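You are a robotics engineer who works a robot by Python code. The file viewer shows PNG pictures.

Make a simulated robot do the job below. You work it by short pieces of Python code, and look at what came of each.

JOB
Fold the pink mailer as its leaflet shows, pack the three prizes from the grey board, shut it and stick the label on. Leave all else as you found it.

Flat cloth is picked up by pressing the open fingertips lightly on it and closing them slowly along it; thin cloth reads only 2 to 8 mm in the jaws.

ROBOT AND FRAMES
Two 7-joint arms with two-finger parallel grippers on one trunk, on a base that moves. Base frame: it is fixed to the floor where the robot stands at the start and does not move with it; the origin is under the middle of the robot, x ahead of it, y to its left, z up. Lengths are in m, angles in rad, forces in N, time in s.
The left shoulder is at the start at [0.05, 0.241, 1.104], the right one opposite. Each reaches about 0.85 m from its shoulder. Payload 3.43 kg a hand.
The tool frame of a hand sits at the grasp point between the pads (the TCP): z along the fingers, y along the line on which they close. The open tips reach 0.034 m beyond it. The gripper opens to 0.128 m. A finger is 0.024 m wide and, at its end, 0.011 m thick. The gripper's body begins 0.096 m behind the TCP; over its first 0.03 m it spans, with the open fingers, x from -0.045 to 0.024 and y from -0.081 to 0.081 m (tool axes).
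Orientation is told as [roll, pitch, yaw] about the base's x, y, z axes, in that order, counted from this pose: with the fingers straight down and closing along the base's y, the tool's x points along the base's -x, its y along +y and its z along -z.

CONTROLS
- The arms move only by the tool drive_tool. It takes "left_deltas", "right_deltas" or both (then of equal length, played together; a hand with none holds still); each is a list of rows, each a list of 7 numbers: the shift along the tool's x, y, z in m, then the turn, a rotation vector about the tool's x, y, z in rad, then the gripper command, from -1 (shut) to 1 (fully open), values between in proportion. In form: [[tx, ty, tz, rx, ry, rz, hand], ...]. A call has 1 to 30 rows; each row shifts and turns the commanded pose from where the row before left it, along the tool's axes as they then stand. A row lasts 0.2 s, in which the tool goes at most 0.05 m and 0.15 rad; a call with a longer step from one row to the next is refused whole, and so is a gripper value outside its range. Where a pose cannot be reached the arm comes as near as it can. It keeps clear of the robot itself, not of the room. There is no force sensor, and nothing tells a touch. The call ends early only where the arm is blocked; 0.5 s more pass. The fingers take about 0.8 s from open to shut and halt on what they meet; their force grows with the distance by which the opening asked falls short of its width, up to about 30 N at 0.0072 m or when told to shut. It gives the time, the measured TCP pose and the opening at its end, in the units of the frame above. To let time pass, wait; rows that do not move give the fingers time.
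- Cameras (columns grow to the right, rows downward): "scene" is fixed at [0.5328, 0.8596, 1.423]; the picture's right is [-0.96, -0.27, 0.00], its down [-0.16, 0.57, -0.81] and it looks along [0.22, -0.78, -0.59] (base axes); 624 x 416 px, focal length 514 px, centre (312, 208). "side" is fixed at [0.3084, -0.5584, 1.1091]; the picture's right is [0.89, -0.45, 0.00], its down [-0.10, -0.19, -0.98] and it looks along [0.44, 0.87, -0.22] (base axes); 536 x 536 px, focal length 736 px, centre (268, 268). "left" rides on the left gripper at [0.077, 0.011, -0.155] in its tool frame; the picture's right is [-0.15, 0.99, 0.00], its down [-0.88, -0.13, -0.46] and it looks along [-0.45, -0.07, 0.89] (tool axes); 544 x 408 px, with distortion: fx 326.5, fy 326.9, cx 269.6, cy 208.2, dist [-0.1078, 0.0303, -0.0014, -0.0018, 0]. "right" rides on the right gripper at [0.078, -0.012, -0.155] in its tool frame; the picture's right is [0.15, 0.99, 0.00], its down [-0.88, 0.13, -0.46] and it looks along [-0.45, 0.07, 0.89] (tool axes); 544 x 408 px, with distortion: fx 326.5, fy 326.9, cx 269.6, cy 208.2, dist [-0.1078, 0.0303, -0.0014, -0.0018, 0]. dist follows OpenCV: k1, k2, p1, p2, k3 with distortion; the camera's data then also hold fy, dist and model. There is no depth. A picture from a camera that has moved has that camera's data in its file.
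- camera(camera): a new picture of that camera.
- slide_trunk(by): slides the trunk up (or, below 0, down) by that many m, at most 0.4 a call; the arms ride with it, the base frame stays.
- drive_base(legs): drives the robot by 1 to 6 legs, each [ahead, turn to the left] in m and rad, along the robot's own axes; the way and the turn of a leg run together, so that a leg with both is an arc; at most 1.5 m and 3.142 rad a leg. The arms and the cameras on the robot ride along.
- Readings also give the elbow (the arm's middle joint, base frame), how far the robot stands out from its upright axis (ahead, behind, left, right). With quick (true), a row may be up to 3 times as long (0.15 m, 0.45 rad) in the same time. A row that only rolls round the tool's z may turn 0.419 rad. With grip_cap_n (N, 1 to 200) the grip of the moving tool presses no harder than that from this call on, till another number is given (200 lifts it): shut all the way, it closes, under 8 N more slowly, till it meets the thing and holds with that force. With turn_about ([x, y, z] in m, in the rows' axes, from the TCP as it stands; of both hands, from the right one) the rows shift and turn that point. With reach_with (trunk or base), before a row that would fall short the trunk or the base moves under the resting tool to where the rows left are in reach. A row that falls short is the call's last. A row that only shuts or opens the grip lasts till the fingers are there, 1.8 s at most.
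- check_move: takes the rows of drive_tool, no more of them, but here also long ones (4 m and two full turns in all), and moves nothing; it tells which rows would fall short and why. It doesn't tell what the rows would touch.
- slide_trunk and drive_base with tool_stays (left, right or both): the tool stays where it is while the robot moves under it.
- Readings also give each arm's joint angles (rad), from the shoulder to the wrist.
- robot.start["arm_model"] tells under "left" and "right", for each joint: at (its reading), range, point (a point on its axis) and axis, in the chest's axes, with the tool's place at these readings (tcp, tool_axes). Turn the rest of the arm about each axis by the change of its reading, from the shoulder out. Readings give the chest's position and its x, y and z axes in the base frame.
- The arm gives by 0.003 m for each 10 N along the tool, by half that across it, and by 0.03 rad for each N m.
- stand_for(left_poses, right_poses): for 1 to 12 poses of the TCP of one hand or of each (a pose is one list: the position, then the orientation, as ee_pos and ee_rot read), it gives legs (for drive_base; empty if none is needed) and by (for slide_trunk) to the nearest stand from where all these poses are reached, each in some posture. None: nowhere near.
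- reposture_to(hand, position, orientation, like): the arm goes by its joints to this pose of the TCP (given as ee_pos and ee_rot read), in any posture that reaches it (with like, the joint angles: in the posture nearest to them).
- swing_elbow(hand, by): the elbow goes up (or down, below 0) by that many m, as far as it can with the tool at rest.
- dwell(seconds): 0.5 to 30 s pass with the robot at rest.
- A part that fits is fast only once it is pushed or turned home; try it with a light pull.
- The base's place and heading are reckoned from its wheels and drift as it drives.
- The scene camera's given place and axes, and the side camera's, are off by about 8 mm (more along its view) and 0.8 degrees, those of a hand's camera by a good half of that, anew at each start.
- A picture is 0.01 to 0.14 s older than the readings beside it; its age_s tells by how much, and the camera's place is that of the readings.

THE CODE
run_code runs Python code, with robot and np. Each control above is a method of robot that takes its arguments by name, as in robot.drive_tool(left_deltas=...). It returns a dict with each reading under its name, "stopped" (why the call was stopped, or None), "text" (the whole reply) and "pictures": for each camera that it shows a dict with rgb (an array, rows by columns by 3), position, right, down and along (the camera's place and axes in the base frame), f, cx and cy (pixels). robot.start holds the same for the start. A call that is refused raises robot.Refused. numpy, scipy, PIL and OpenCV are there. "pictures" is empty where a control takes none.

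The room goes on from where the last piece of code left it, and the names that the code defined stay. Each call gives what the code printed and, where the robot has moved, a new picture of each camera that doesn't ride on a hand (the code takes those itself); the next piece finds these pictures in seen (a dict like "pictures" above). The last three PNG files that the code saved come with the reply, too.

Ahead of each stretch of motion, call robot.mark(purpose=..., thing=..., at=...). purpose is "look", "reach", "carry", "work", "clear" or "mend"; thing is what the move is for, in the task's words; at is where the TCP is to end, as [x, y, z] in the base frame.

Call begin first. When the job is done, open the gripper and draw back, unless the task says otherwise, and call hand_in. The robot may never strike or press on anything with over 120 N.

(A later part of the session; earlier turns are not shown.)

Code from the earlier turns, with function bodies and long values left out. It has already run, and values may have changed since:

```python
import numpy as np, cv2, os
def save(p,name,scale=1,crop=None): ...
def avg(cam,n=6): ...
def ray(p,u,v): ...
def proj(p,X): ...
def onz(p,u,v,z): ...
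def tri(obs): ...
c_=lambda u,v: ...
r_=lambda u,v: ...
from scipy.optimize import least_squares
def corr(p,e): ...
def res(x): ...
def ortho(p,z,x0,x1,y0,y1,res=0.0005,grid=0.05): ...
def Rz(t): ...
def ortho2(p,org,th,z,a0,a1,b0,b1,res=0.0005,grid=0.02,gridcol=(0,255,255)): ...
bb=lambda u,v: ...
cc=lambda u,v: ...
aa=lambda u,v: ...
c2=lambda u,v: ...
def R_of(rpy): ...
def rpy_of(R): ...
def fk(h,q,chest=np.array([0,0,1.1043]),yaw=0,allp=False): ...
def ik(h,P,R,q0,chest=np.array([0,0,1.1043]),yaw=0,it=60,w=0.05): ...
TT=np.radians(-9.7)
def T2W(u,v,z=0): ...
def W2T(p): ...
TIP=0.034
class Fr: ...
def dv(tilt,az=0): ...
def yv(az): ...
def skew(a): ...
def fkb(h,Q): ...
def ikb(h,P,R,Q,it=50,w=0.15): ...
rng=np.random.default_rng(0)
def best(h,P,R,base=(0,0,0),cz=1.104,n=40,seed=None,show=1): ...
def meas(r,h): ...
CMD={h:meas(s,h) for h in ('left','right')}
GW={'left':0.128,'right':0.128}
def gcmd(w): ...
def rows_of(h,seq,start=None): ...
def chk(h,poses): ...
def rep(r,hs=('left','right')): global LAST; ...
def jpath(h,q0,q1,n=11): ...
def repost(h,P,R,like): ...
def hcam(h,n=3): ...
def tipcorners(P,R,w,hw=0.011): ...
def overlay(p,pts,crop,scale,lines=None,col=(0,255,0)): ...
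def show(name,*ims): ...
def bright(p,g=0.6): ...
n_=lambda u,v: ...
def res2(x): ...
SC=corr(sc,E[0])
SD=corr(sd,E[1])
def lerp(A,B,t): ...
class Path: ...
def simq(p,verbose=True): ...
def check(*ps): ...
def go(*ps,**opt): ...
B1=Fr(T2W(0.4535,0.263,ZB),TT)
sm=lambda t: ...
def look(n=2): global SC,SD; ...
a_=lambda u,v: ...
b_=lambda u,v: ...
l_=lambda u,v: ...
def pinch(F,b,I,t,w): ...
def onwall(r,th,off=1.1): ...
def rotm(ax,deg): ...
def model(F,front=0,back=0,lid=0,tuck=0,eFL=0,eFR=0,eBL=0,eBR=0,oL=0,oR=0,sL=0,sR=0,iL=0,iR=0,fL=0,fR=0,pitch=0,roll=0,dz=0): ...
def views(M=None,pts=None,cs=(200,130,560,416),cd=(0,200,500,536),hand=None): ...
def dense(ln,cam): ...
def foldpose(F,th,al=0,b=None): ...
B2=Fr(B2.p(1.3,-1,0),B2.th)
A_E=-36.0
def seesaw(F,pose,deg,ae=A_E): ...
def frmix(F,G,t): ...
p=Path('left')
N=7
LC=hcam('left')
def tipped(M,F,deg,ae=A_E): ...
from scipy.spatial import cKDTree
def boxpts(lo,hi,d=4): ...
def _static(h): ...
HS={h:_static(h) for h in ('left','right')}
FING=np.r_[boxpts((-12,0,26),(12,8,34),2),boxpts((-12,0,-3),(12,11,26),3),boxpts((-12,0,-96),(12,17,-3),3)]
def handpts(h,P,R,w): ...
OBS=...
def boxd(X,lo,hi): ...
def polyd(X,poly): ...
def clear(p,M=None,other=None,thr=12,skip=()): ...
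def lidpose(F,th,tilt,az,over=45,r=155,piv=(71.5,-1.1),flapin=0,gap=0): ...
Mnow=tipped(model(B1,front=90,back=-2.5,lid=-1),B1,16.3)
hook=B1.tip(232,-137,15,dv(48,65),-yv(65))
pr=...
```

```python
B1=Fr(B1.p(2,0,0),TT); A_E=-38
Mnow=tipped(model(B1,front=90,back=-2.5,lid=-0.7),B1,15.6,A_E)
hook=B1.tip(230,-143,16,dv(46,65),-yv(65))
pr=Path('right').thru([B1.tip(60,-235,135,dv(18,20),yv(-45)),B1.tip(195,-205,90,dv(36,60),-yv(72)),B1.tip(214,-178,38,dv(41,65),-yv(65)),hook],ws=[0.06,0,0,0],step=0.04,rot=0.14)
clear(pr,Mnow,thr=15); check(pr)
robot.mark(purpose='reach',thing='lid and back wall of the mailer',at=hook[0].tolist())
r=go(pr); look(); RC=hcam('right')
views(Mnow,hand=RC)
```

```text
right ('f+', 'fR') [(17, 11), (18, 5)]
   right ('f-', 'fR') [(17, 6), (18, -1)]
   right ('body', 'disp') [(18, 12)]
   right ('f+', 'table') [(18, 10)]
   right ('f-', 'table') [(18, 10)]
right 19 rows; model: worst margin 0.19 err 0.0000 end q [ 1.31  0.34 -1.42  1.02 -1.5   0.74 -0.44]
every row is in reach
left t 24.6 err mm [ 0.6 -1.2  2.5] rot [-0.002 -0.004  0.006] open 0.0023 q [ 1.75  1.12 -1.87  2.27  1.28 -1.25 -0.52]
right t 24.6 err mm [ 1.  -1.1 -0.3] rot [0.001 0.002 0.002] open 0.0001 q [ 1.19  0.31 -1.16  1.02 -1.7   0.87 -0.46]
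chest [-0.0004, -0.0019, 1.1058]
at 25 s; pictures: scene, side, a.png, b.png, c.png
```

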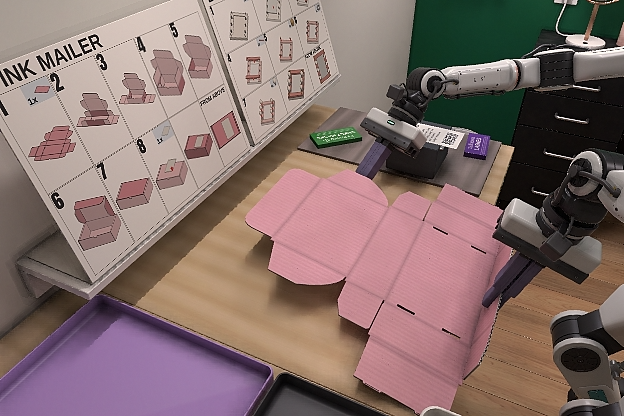

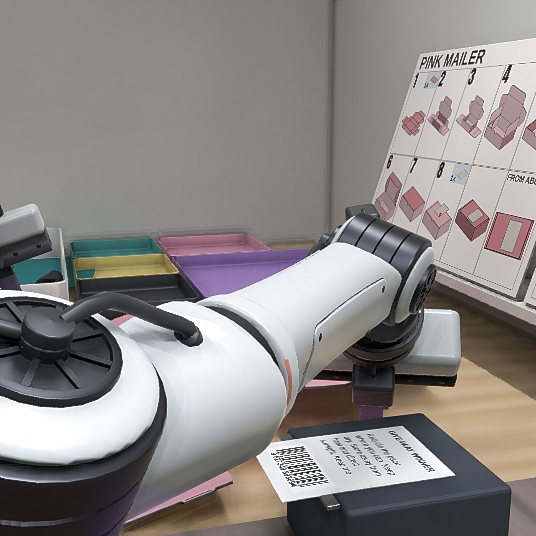

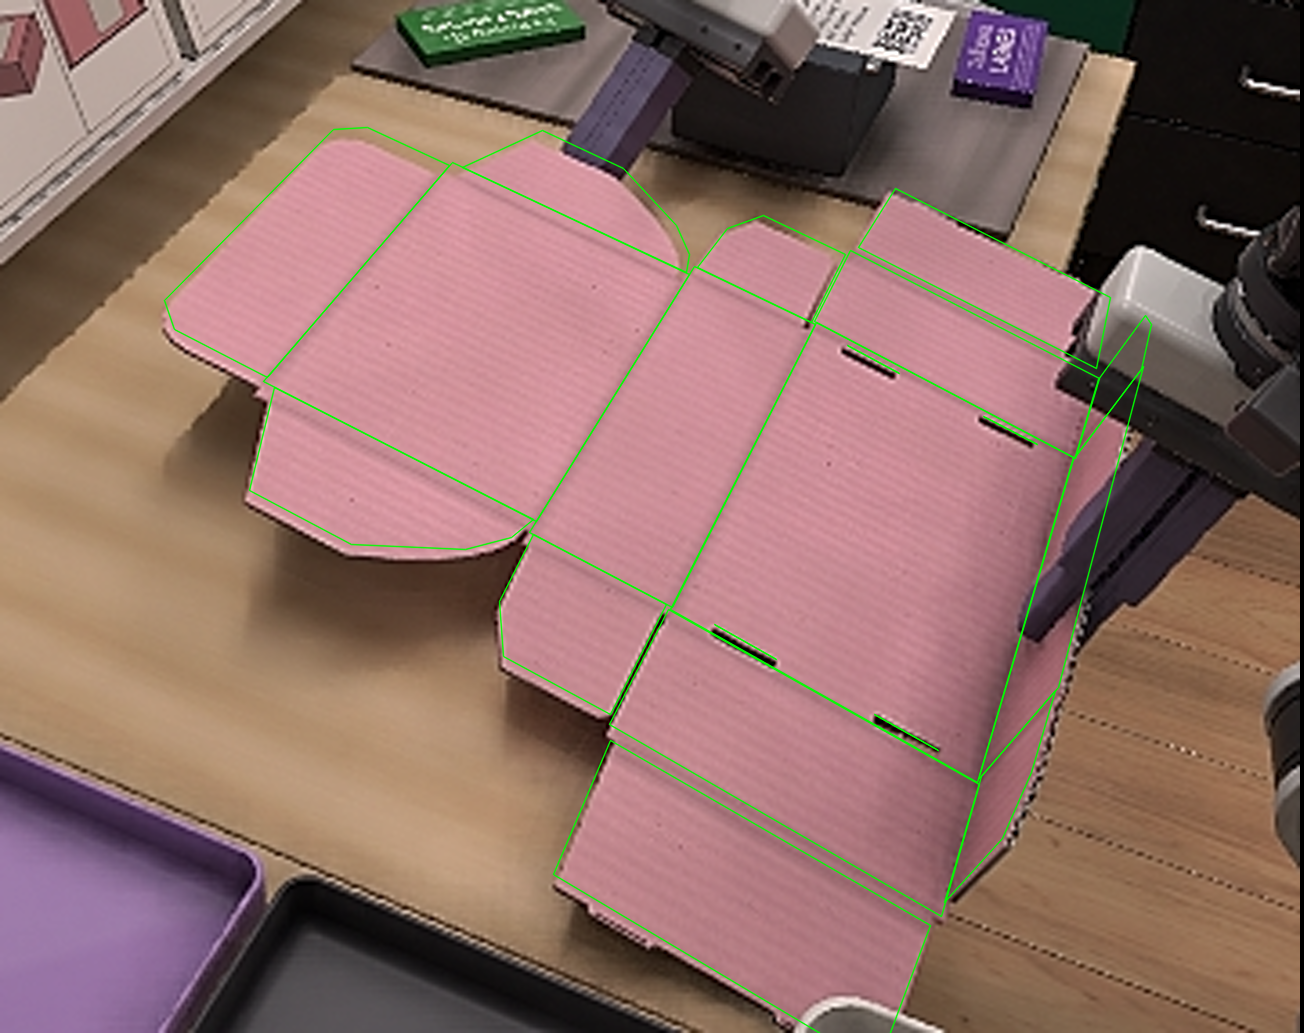

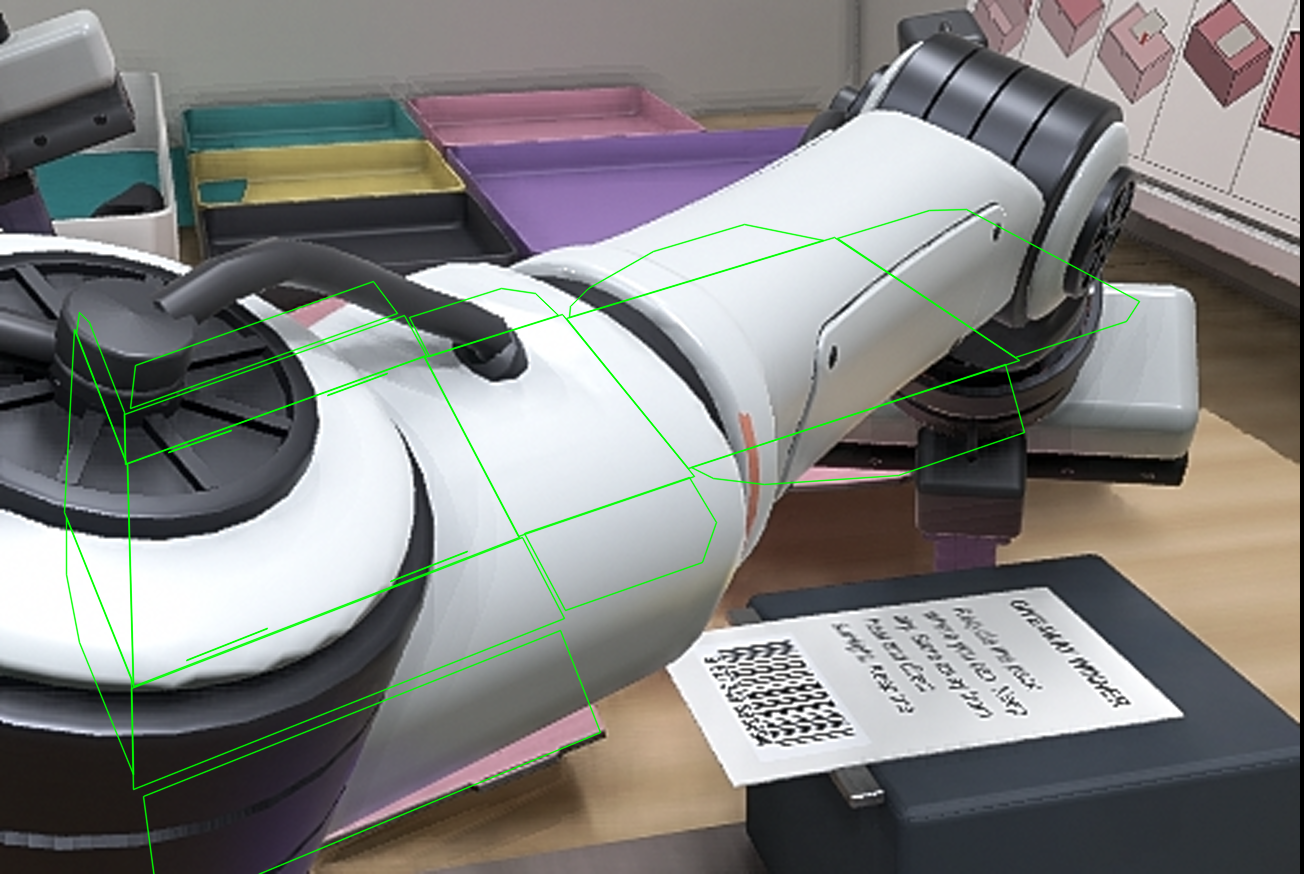

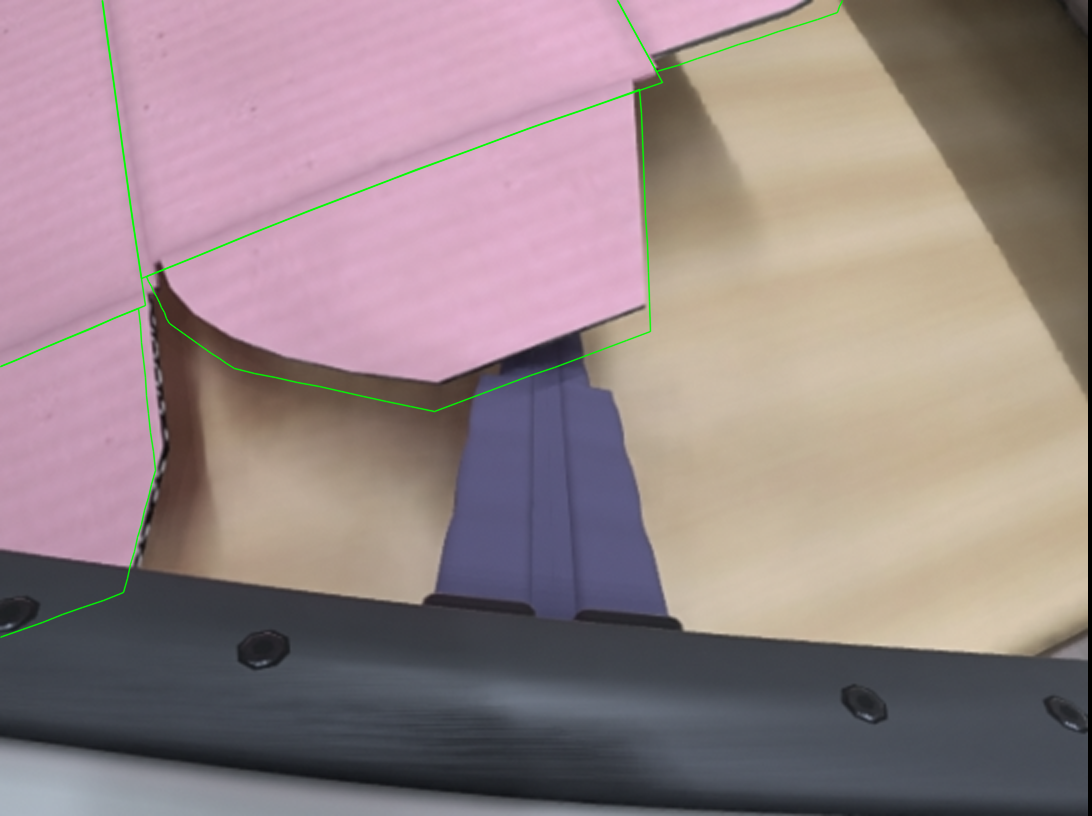

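```python
B1=Fr(B1.p(0,2,0),TT)
pr=Path('right').to(lidpose(B1,25,46,65,over=48),n=2)
pl=Path('left').wait(1).wait(3,w=0.1)
pl.thru([pinch(B1,25,(-25,26),30,100),pinch(B1,5,(18,22),41,100),pinch(B1,0,(20,8),42,100)],step=0.028,rot=0.12).to(pinch(B1,0,(20,-5),42,100),step=0.005)
print(np.round(B1.inv(pr.cur[0]+TIP*pr.cur[1][:,2])))
clear(pl,model(B1,front=70,back=24),other=pr); check(pl,pr)
robot.mark(purpose='reach',thing='floor panel of the mailer, to hold it down',at=pl.cur[0].tolist())
r=go(pl,pr); look(); RC=hcam('right'); LC=hcam('left')
views(model(B1,front=80,back=24),hand=[LC,RC],cs=(200,110,560,416))
```

```text
[ 232. -146.   20.]
   left ('f+', 'front') [(0, -1)]
   left ('f-', 'front') [(0, -1)]
   left ('body', 'front') [(8, 11), (9, 7), (10, 4), (11, 1)]
   left ('f+', 'table') [(8, 10), (9, 6), (10, 2), (11, -3)]
   left ('f+', 'floor') [(8, 8), (9, 4), (10, -1), (11, -1)]
left 12 rows; model: worst margin 0.13 err 0.0000 end q [ 1.16  1.04 -1.68  2.29  0.36 -1.14 -0.18]
right 2 rows; model: worst margin 0.71 err 0.0000 end q [ 1.21  0.31 -1.18  1.02 -1.69  0.86 -0.45]
every row is in reach
left t 27.3 err mm [ 0.7 -1.   4.3] rot [-0.003 -0.018  0.009] open 0.1014 q [ 1.44  0.99 -1.99  2.31  0.34 -1.11  0.  ]
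right t 27.3 err mm [-0.   0.4 -1.8] rot [-0.001  0.002  0.   ] open 0.0001 q [ 1.2   0.31 -1.16  1.02 -1.7   0.88 -0.45]
chest [-0.0004, 0.0003, 1.1022]
at 27 s; pictures: scene, side, a.png, b.png, c.png
```

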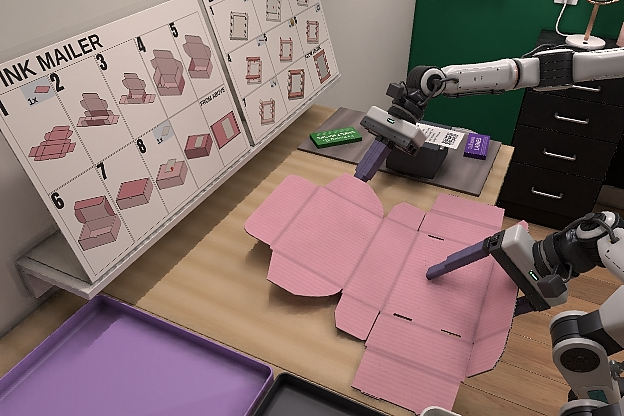

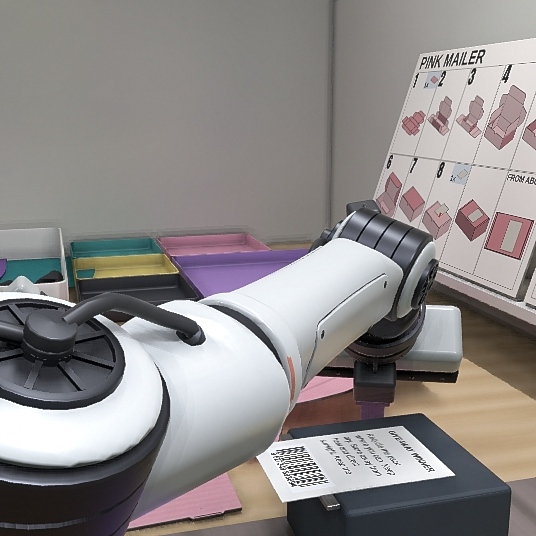

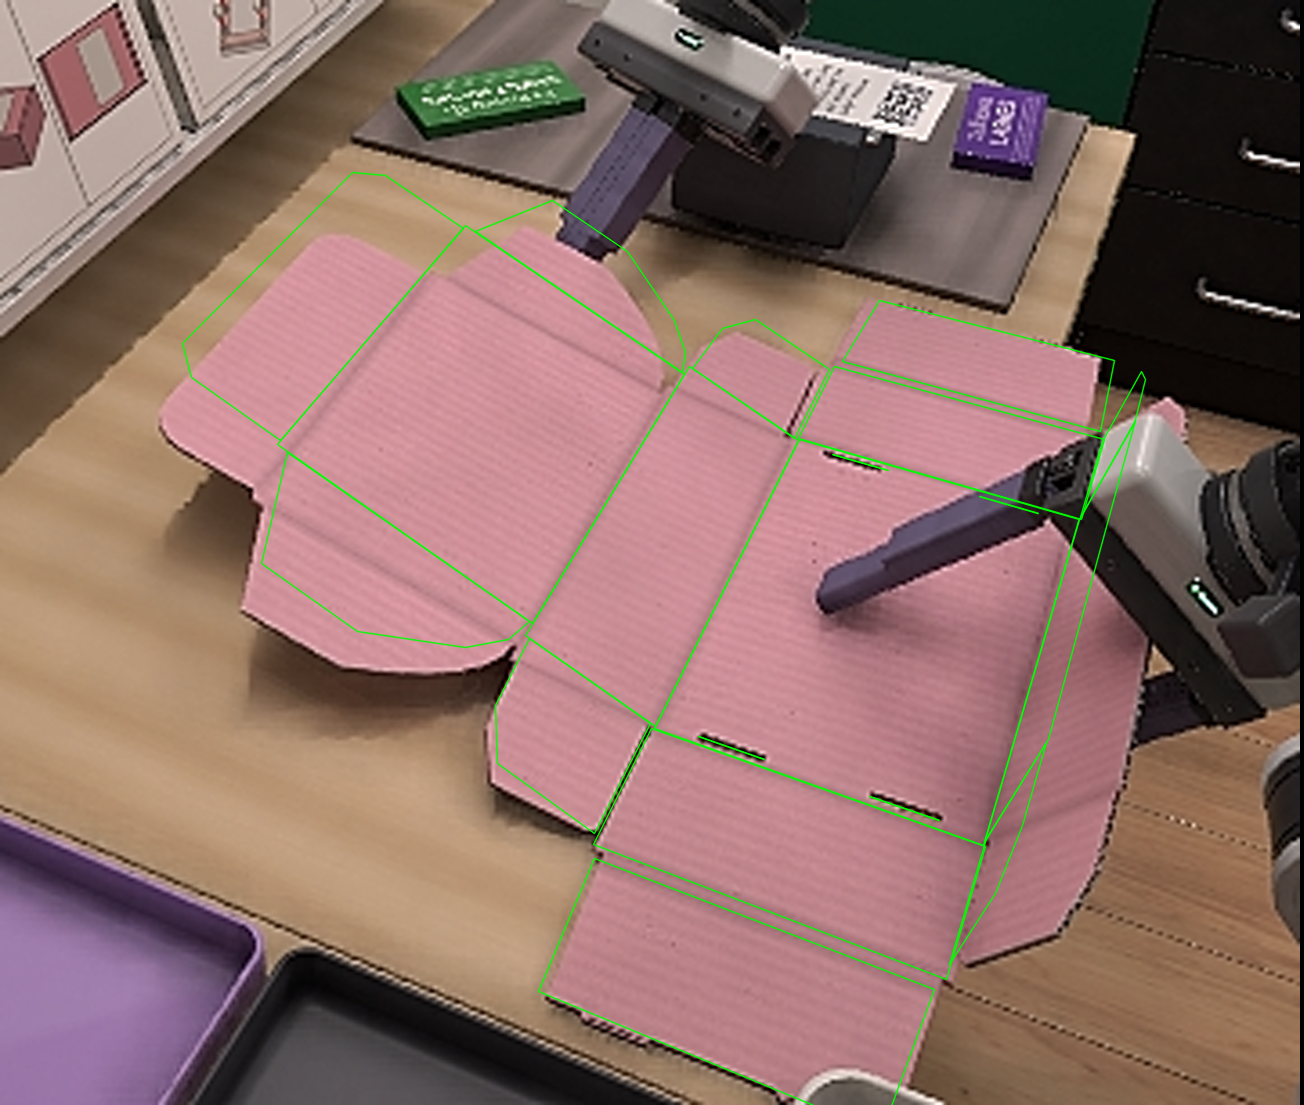

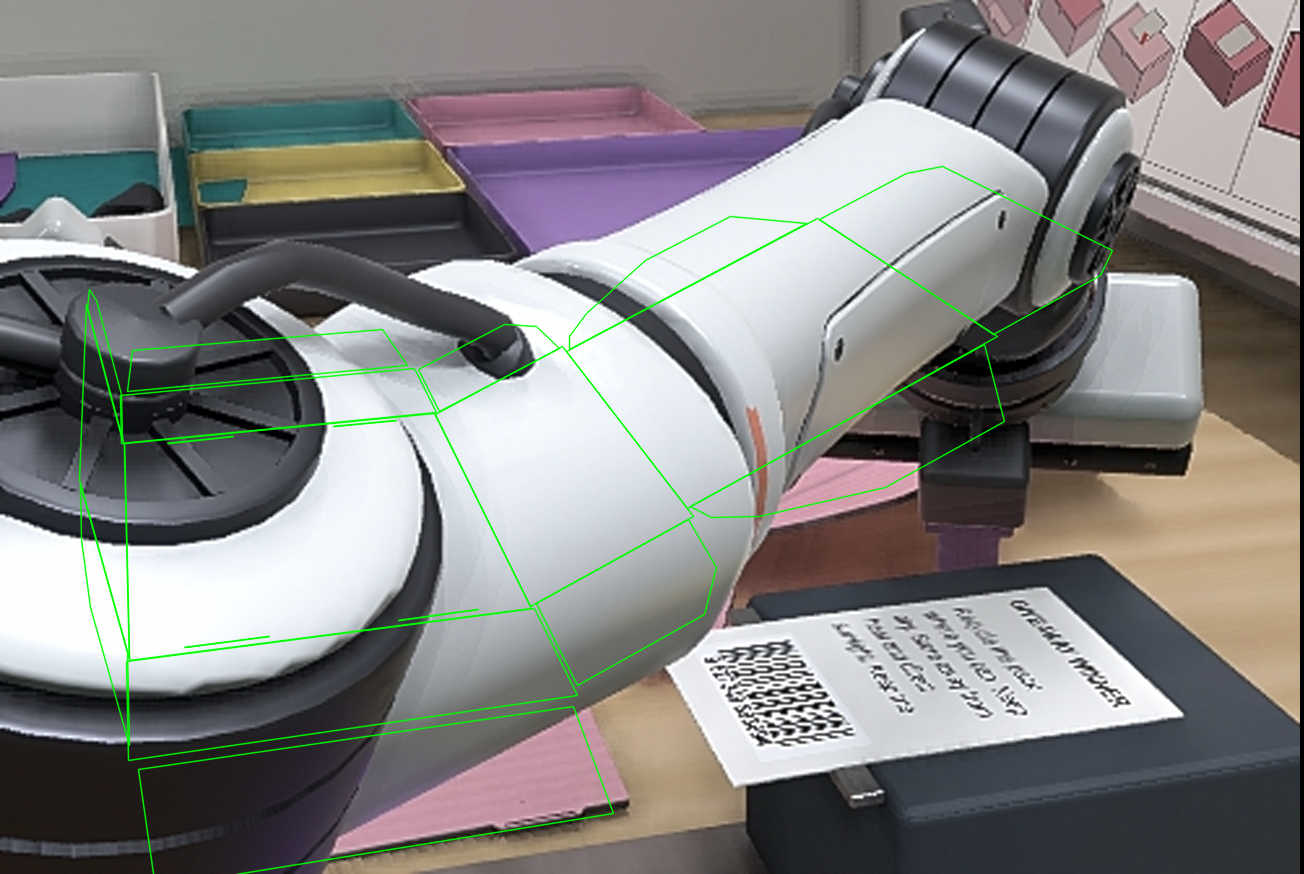

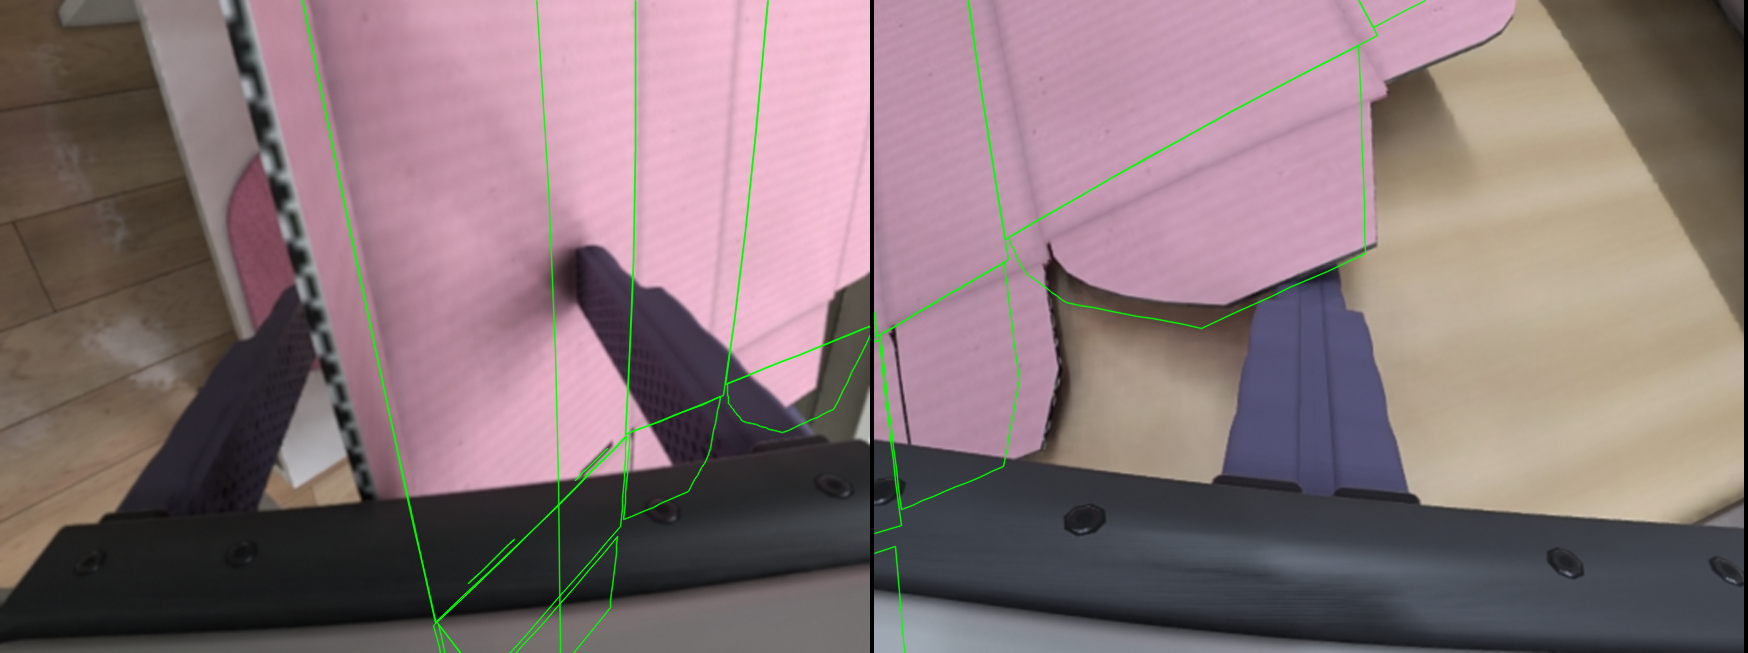

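```python
def fit(picks,F,ang,free,verbose=True):
    "picks: (cam,u,v,panel,vertex); free: names among a,b,yaw and the angles"
    def build(x):
        d=dict(zip(free,x)); G=Fr(F.p(d.pop('a',0),d.pop('b',0),0),F.th+np.radians(d.pop('yaw',0))); A=dict(ang); A.update(d); return G,A
    def r(x):
        G,A=build(x); M=model(G,**A)
        return np.concatenate([proj(c,M[n][i])[0]-(u,v) for c,u,v,n,i in picks])
    o=least_squares(r,[ang.get(k,0.) for k in free],loss='soft_l1',diff_step=None,x_scale=1.0)
    if verbose: print({k:round(float(v),1) for k,v in zip(free,o.x)},'res px',np.round(np.linalg.norm(o.fun.reshape(-1,2),axis=1),1))
    return build(o.x)
def picker(cam,crop,scale=None):
    scale=scale or (1300/(crop[2]-crop[0]) if (crop[2]-crop[0])>(crop[3]-crop[1]) else 1100/(crop[3]-crop[1]))
    return lambda u,v,n,i:(cam,crop[0]+u/scale,crop[1]+v/scale,n,i)
k=picker(SC,(200,110,560,416)); kr=picker(RC,(0,0,544,408),1.6); kd=picker(SD,(0,200,500,536))
pk=[k(966,967,'eFL',1),k(1058,935,'eFL',2),k(1127,790,'front',2),k(985,845,'floor',1),k(650,728,'floor',2),k(789,436,'floor',3),k(545,996,'iL',2),k(864,300,'iR',2),k(1101,358,'iR',3),
 k(243,608,'fL',4),k(526,227,'fR',4),k(513,650,'lid',1),k(663,388,'lid',0),k(436,272,'lid',3),k(256,497,'lid',2),kd(628,802,'iR',2),kr(1376-874,244,'fR',4),kr(1226-874,304,'fR',3),kr(1386-874,92,'lid',3)]
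G,A=fit(pk,B1,dict(front=50,back=20,lid=0,fR=0),['a','b','yaw','front','back','lid','fR'])
views(model(G,**A),hand=[LC,RC],cs=(200,110,560,416))
```

```text
{'a': 1.5, 'b': 1.3, 'yaw': 1.1, 'front': 51.2, 'back': 12.1, 'lid': 3.5, 'fR': 14.2} res px [2.5 0.6 0.5 0.1 1.7 1.2 1.1 0.9 0.3 2.  0.8 1.8 1.9 1.  1.6 1.7 1.1 2.8 1. ]
at 27 s; pictures: a.png, b.png, c.png
```

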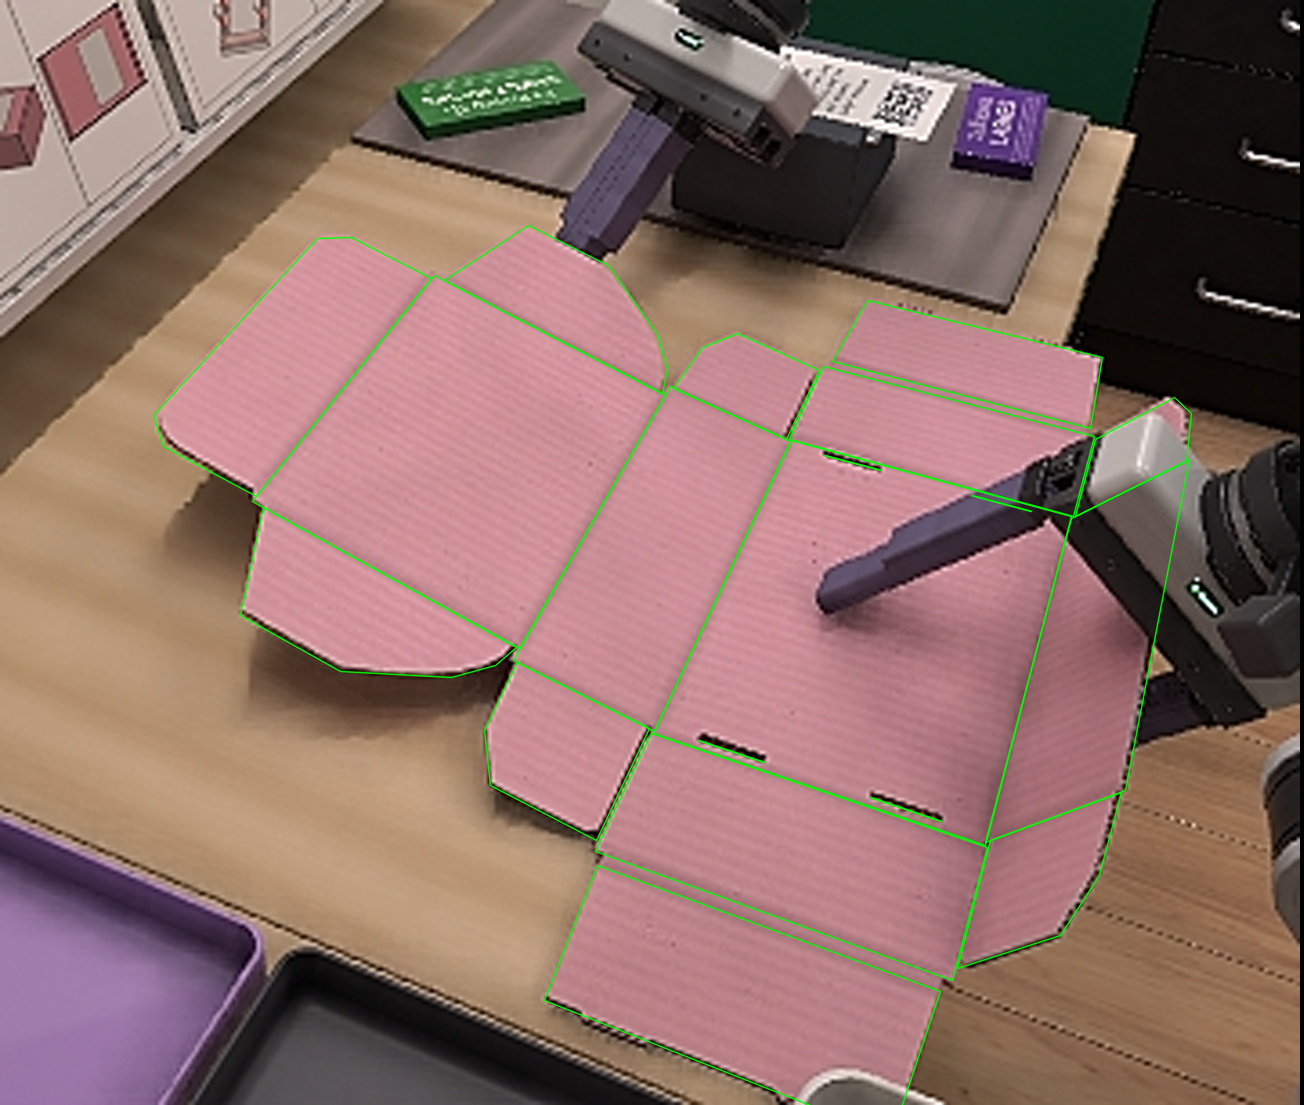

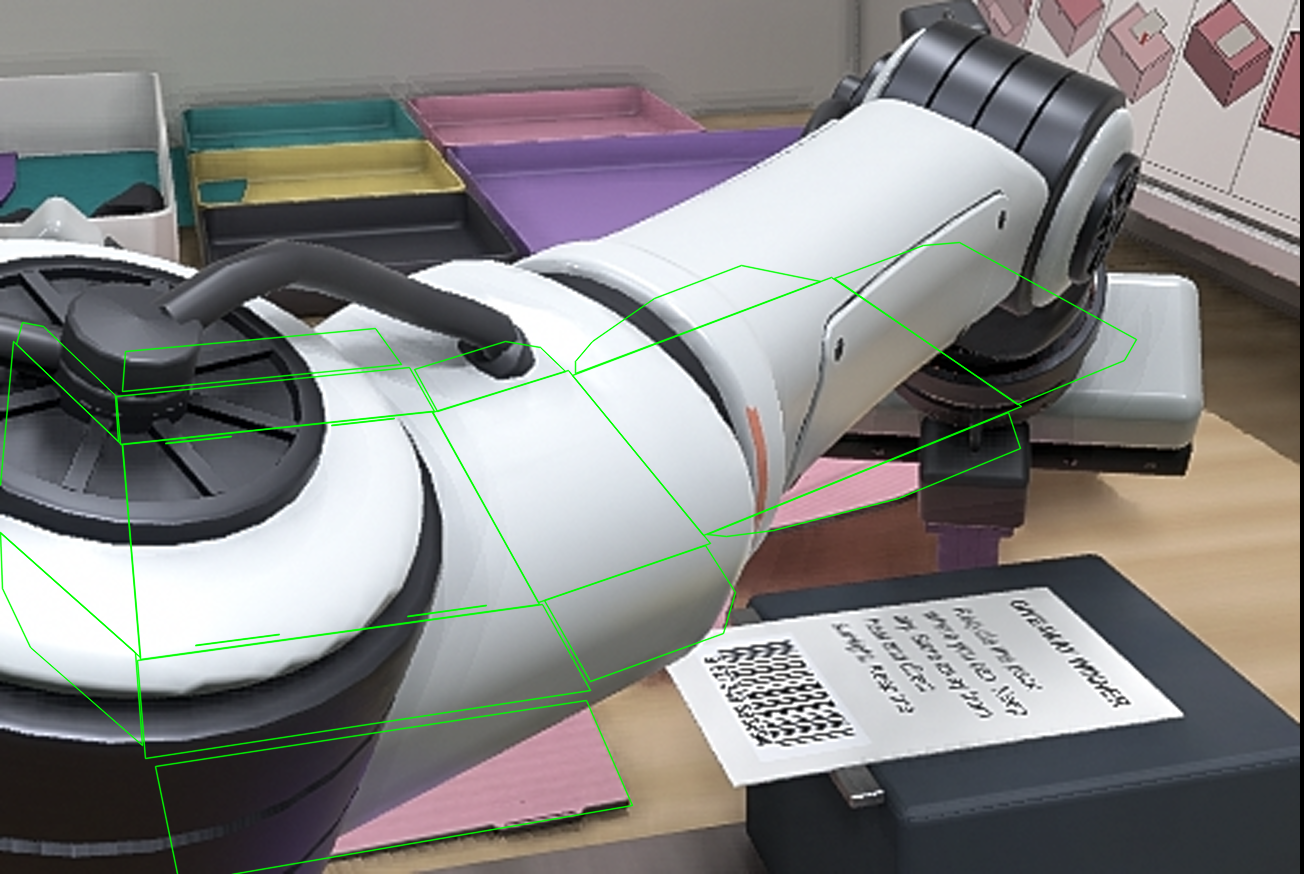

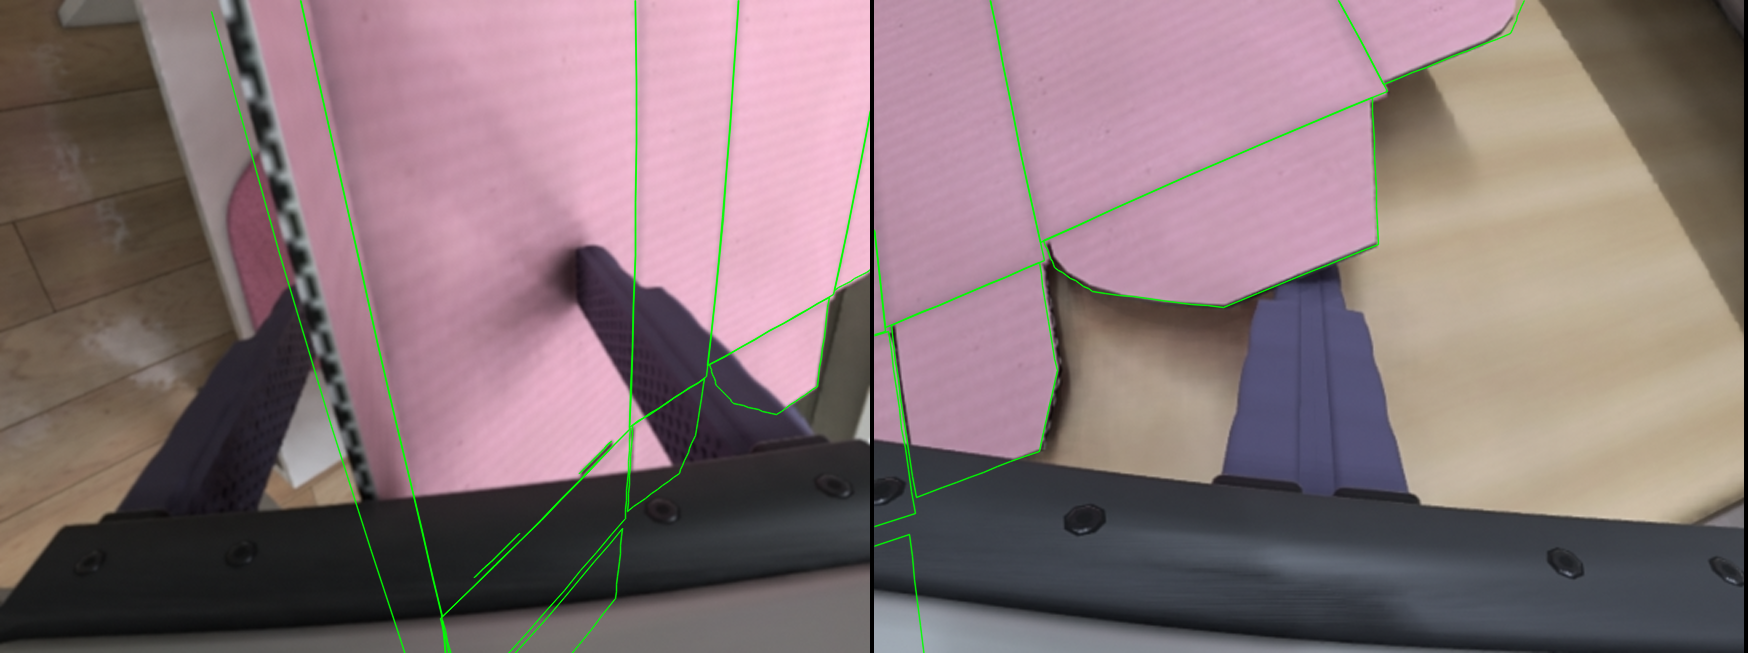

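```python
B1=G; A_E=-39.5
def behind(F,th,r,b,tilt,az,gap=0):
    t=np.radians(th); e=np.array([np.cos(t),0,np.sin(t)]); n=np.array([-np.sin(t),0,np.cos(t)])
    d=dv(tilt,az); y=-yv(az); x=np.cross(y,d)
    off=12*abs(n@x)+12*abs(n@y)+1+gap
    return F.tip(*(np.array([71.5,b,-1.1])+r*e-off*n),d,y)
keys_=[(19,158,-132,49,69),(32,150,-105,55,78),(48,132,-85,61,86),(68,108,-74,62,92),(92,92,-70,60,92),(116,88,-70,58,90)]
pr=Path('right').thru([behind(B1,*k_) for k_ in keys_],step=0.018)
for P,R,w in pr.seq: print(np.round(B1.inv(P+TIP*R[:,2])),end=' ')
print(); clear(pr); check(pr)
pl=Path('left').wait(1); clear(pl,model(B1,front=52,back=118,lid=12),other=False,thr=25)
robot.mark(purpose='work',thing='back wall of the mailer',at=pr.cur[0].tolist())
r=go(pr); look(); RC=hcam('right'); LC=hcam('left')
views(model(B1,front=52,back=112,lid=8),hand=[LC,RC],cs=(260,70,620,416))
```

```text
[ 226. -140.   31.] [ 221. -128.   43.] [ 214. -117.   54.] [ 205. -106.   64.] [194. -97.  73.] [180. -90.  81.] [165. -84.  86.] [149. -79.  90.] [132. -76.  92.] [115. -73.  92.] [ 98. -71.  92.] [ 81. -70.  91.] [ 64. -70.  88.] [ 48. -70.  85.] 
right 14 rows; model: worst margin 0.63 err 0.0000 end q [ 1.13  0.43 -1.17  1.52 -1.47  0.85 -0.61]
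every row is in reach
   left ('body', 'front') [(0, -1)]
   left ('f+', 'table') [(0, -3)]
   left ('f+', 'floor') [(0, -1)]
left t 31.3 err mm [-0.7 -1.1  4.2] rot [ 0.001 -0.014  0.002] open 0.1013 q [ 1.45  0.99 -1.99  2.31  0.35 -1.11 -0.01]
right t 31.3 err mm [-1.  -0.1  1.5] rot [-0.004  0.002  0.   ] open 0.0001 q [ 1.08  0.4  -1.08  1.52 -1.54  0.92 -0.59]
chest [-0.0007, 0.0003, 1.1022]
at 31 s; pictures: scene, side, a.png, b.png, c.png
```

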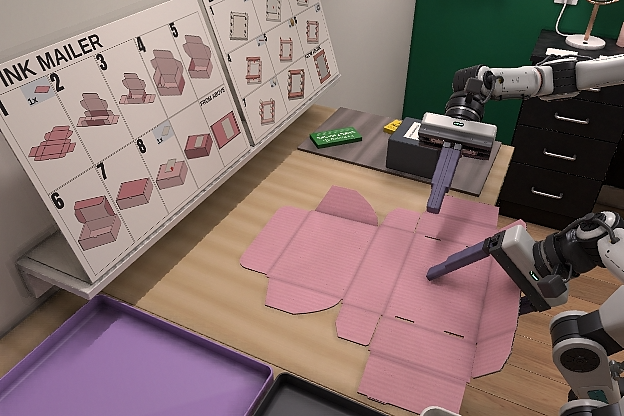

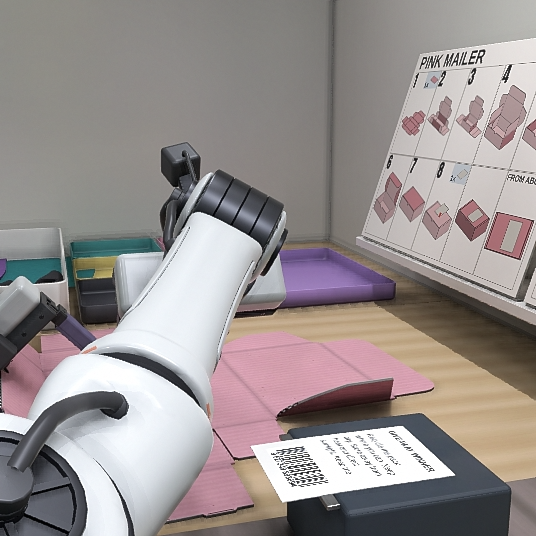

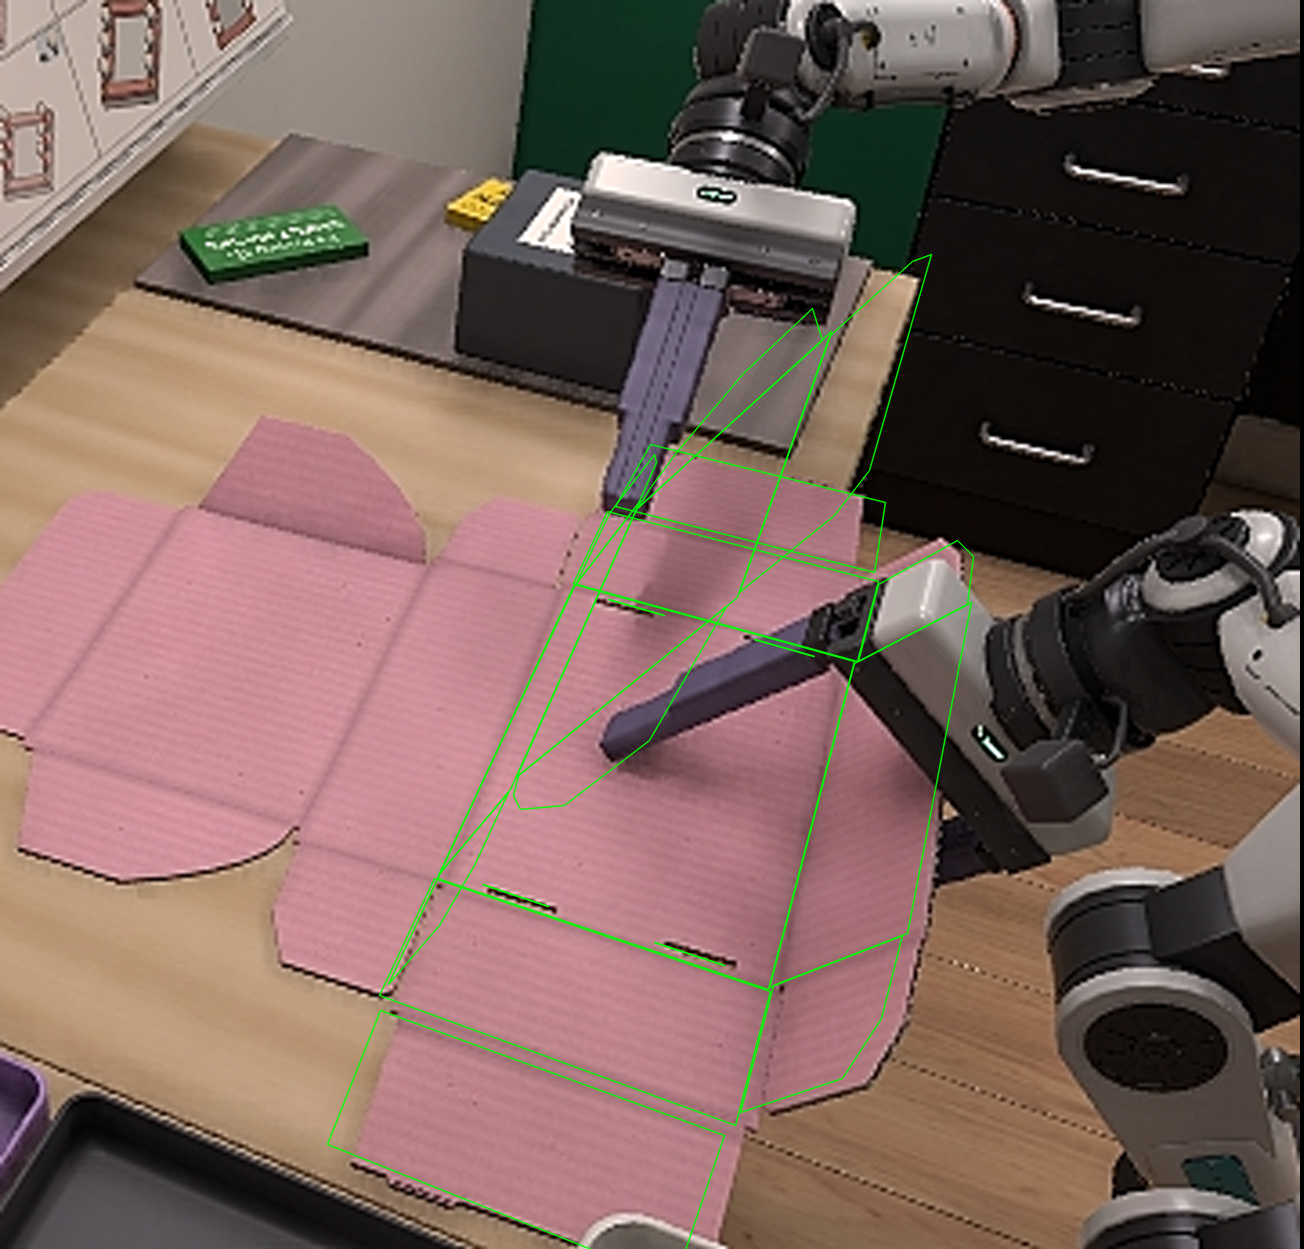

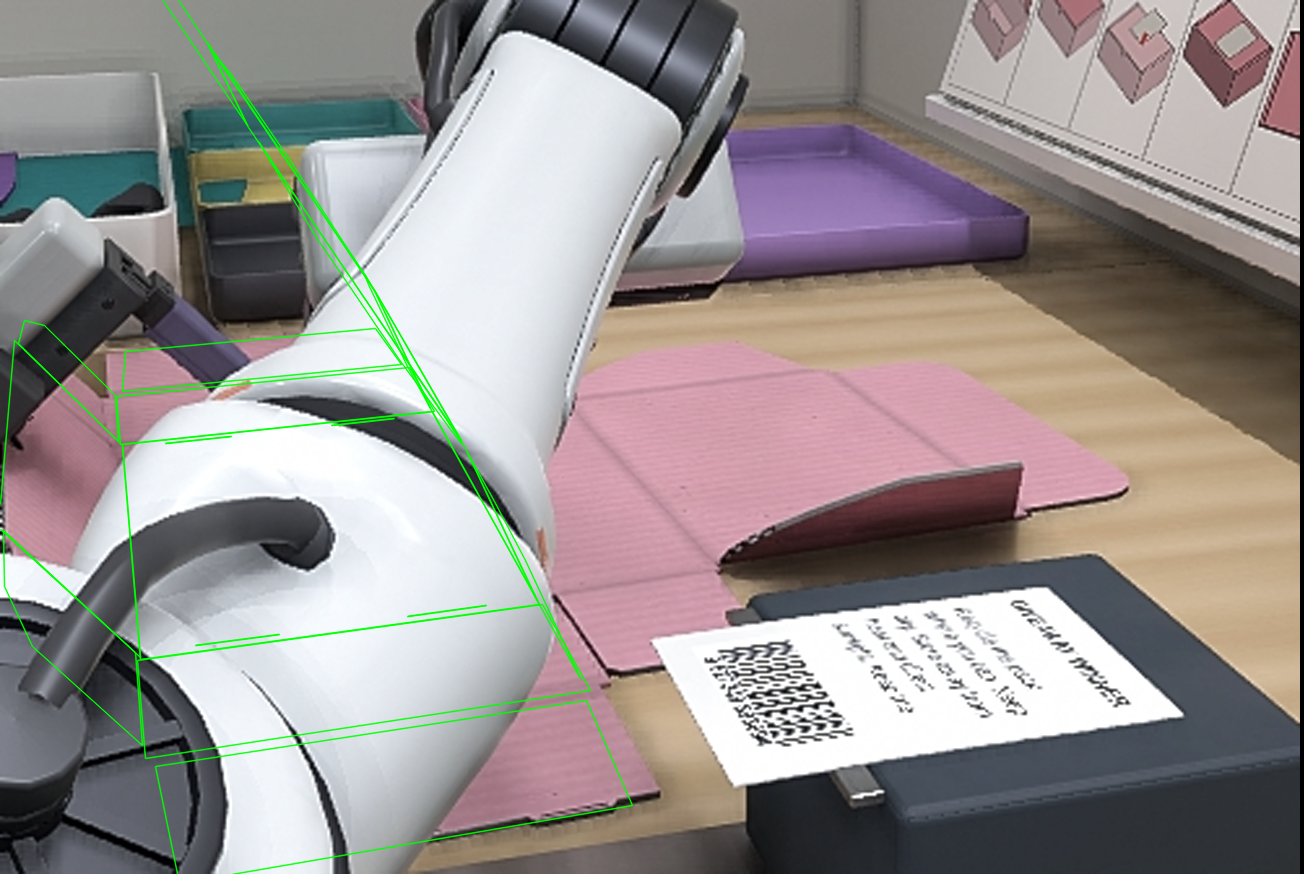

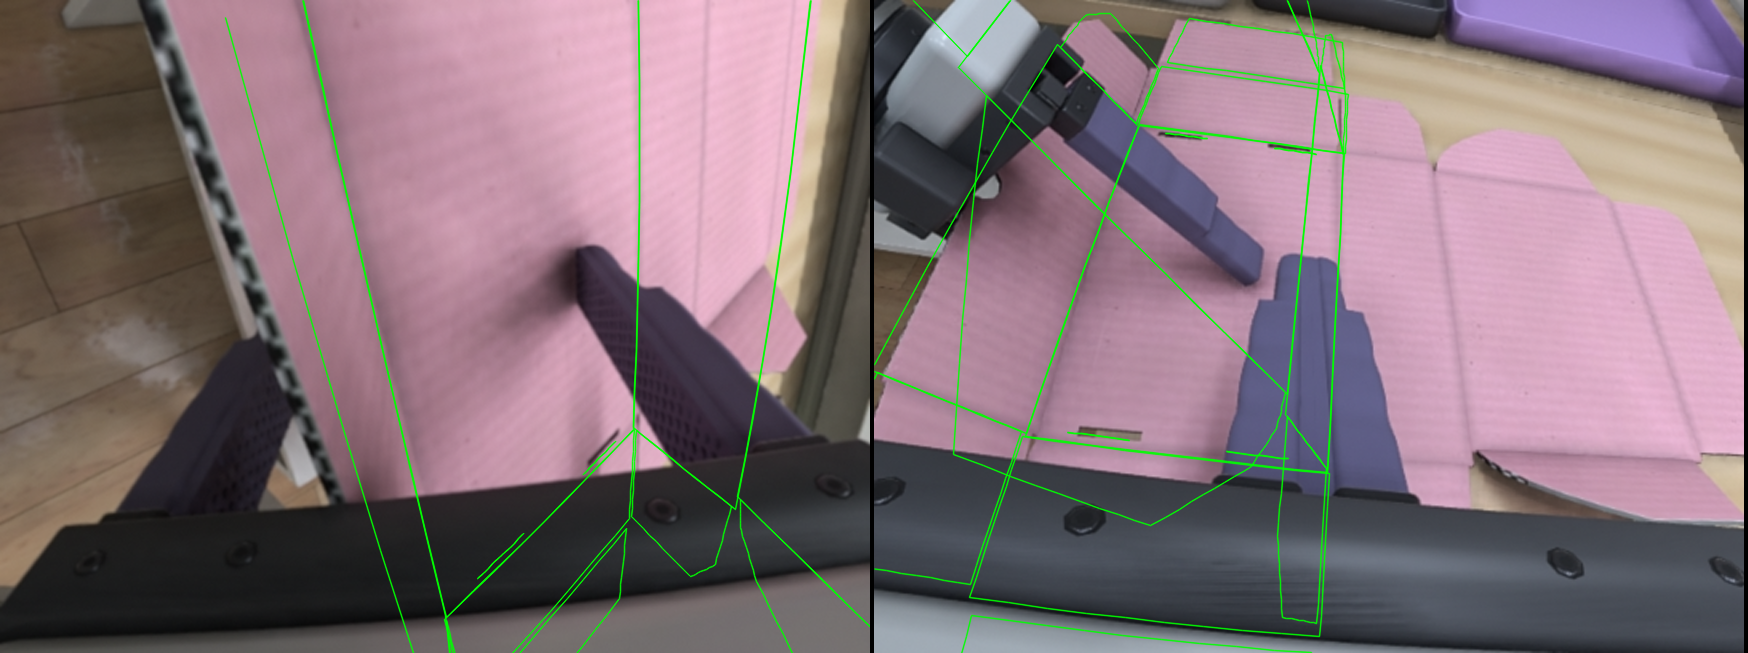

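```python
k=picker(SC,(260,70,620,416)); kr=picker(RC,(0,0,544,408),1.6); kd=picker(SD,(0,200,500,536))
pk=[k(768,1112,'eFL',1),k(870,1086,'eFL',2),k(778,988,'floor',1),k(441,884,'floor',2),k(561,583,'floor',3),k(352,1164,'iL',2),k(862,495,'iR',3),k(942,540,'eFR',2),
 k(20,850,'fL',4),k(263,416,'fR',4),k(347,433,'fR',3),k(297,829,'lid',1),k(427,562,'lid',0),k(188,506,'lid',3),k(30,745,'lid',2),kd(659,793,'iR',2),kd(1022,463,'fR',4),kd(1026,513,'lid',3),kd(722,564,'lid',0),kr(1436-874,170,'lid',1),kr(1477-874,452,'lid',0)]
G,A=fit(pk,B1,dict(front=50,back=0,lid=0,fR=45),['a','b','yaw','front','back','lid','fR'])
views(model(G,**A),hand=[LC,RC],cs=(230,120,560,416))
```

```text
{'a': 1.0, 'b': 1.0, 'yaw': 2.6, 'front': 46.9, 'back': -0.1, 'lid': -0.3, 'fR': 43.8} res px [2.3 0.4 0.2 0.9 0.8 0.7 0.2 0.9 0.8 0.8 0.5 0.9 1.  0.4 2.4 3.1 1.2 0.5 3.2 1.4 2.5]
at 31 s; pictures: a.png, b.png, c.png
```

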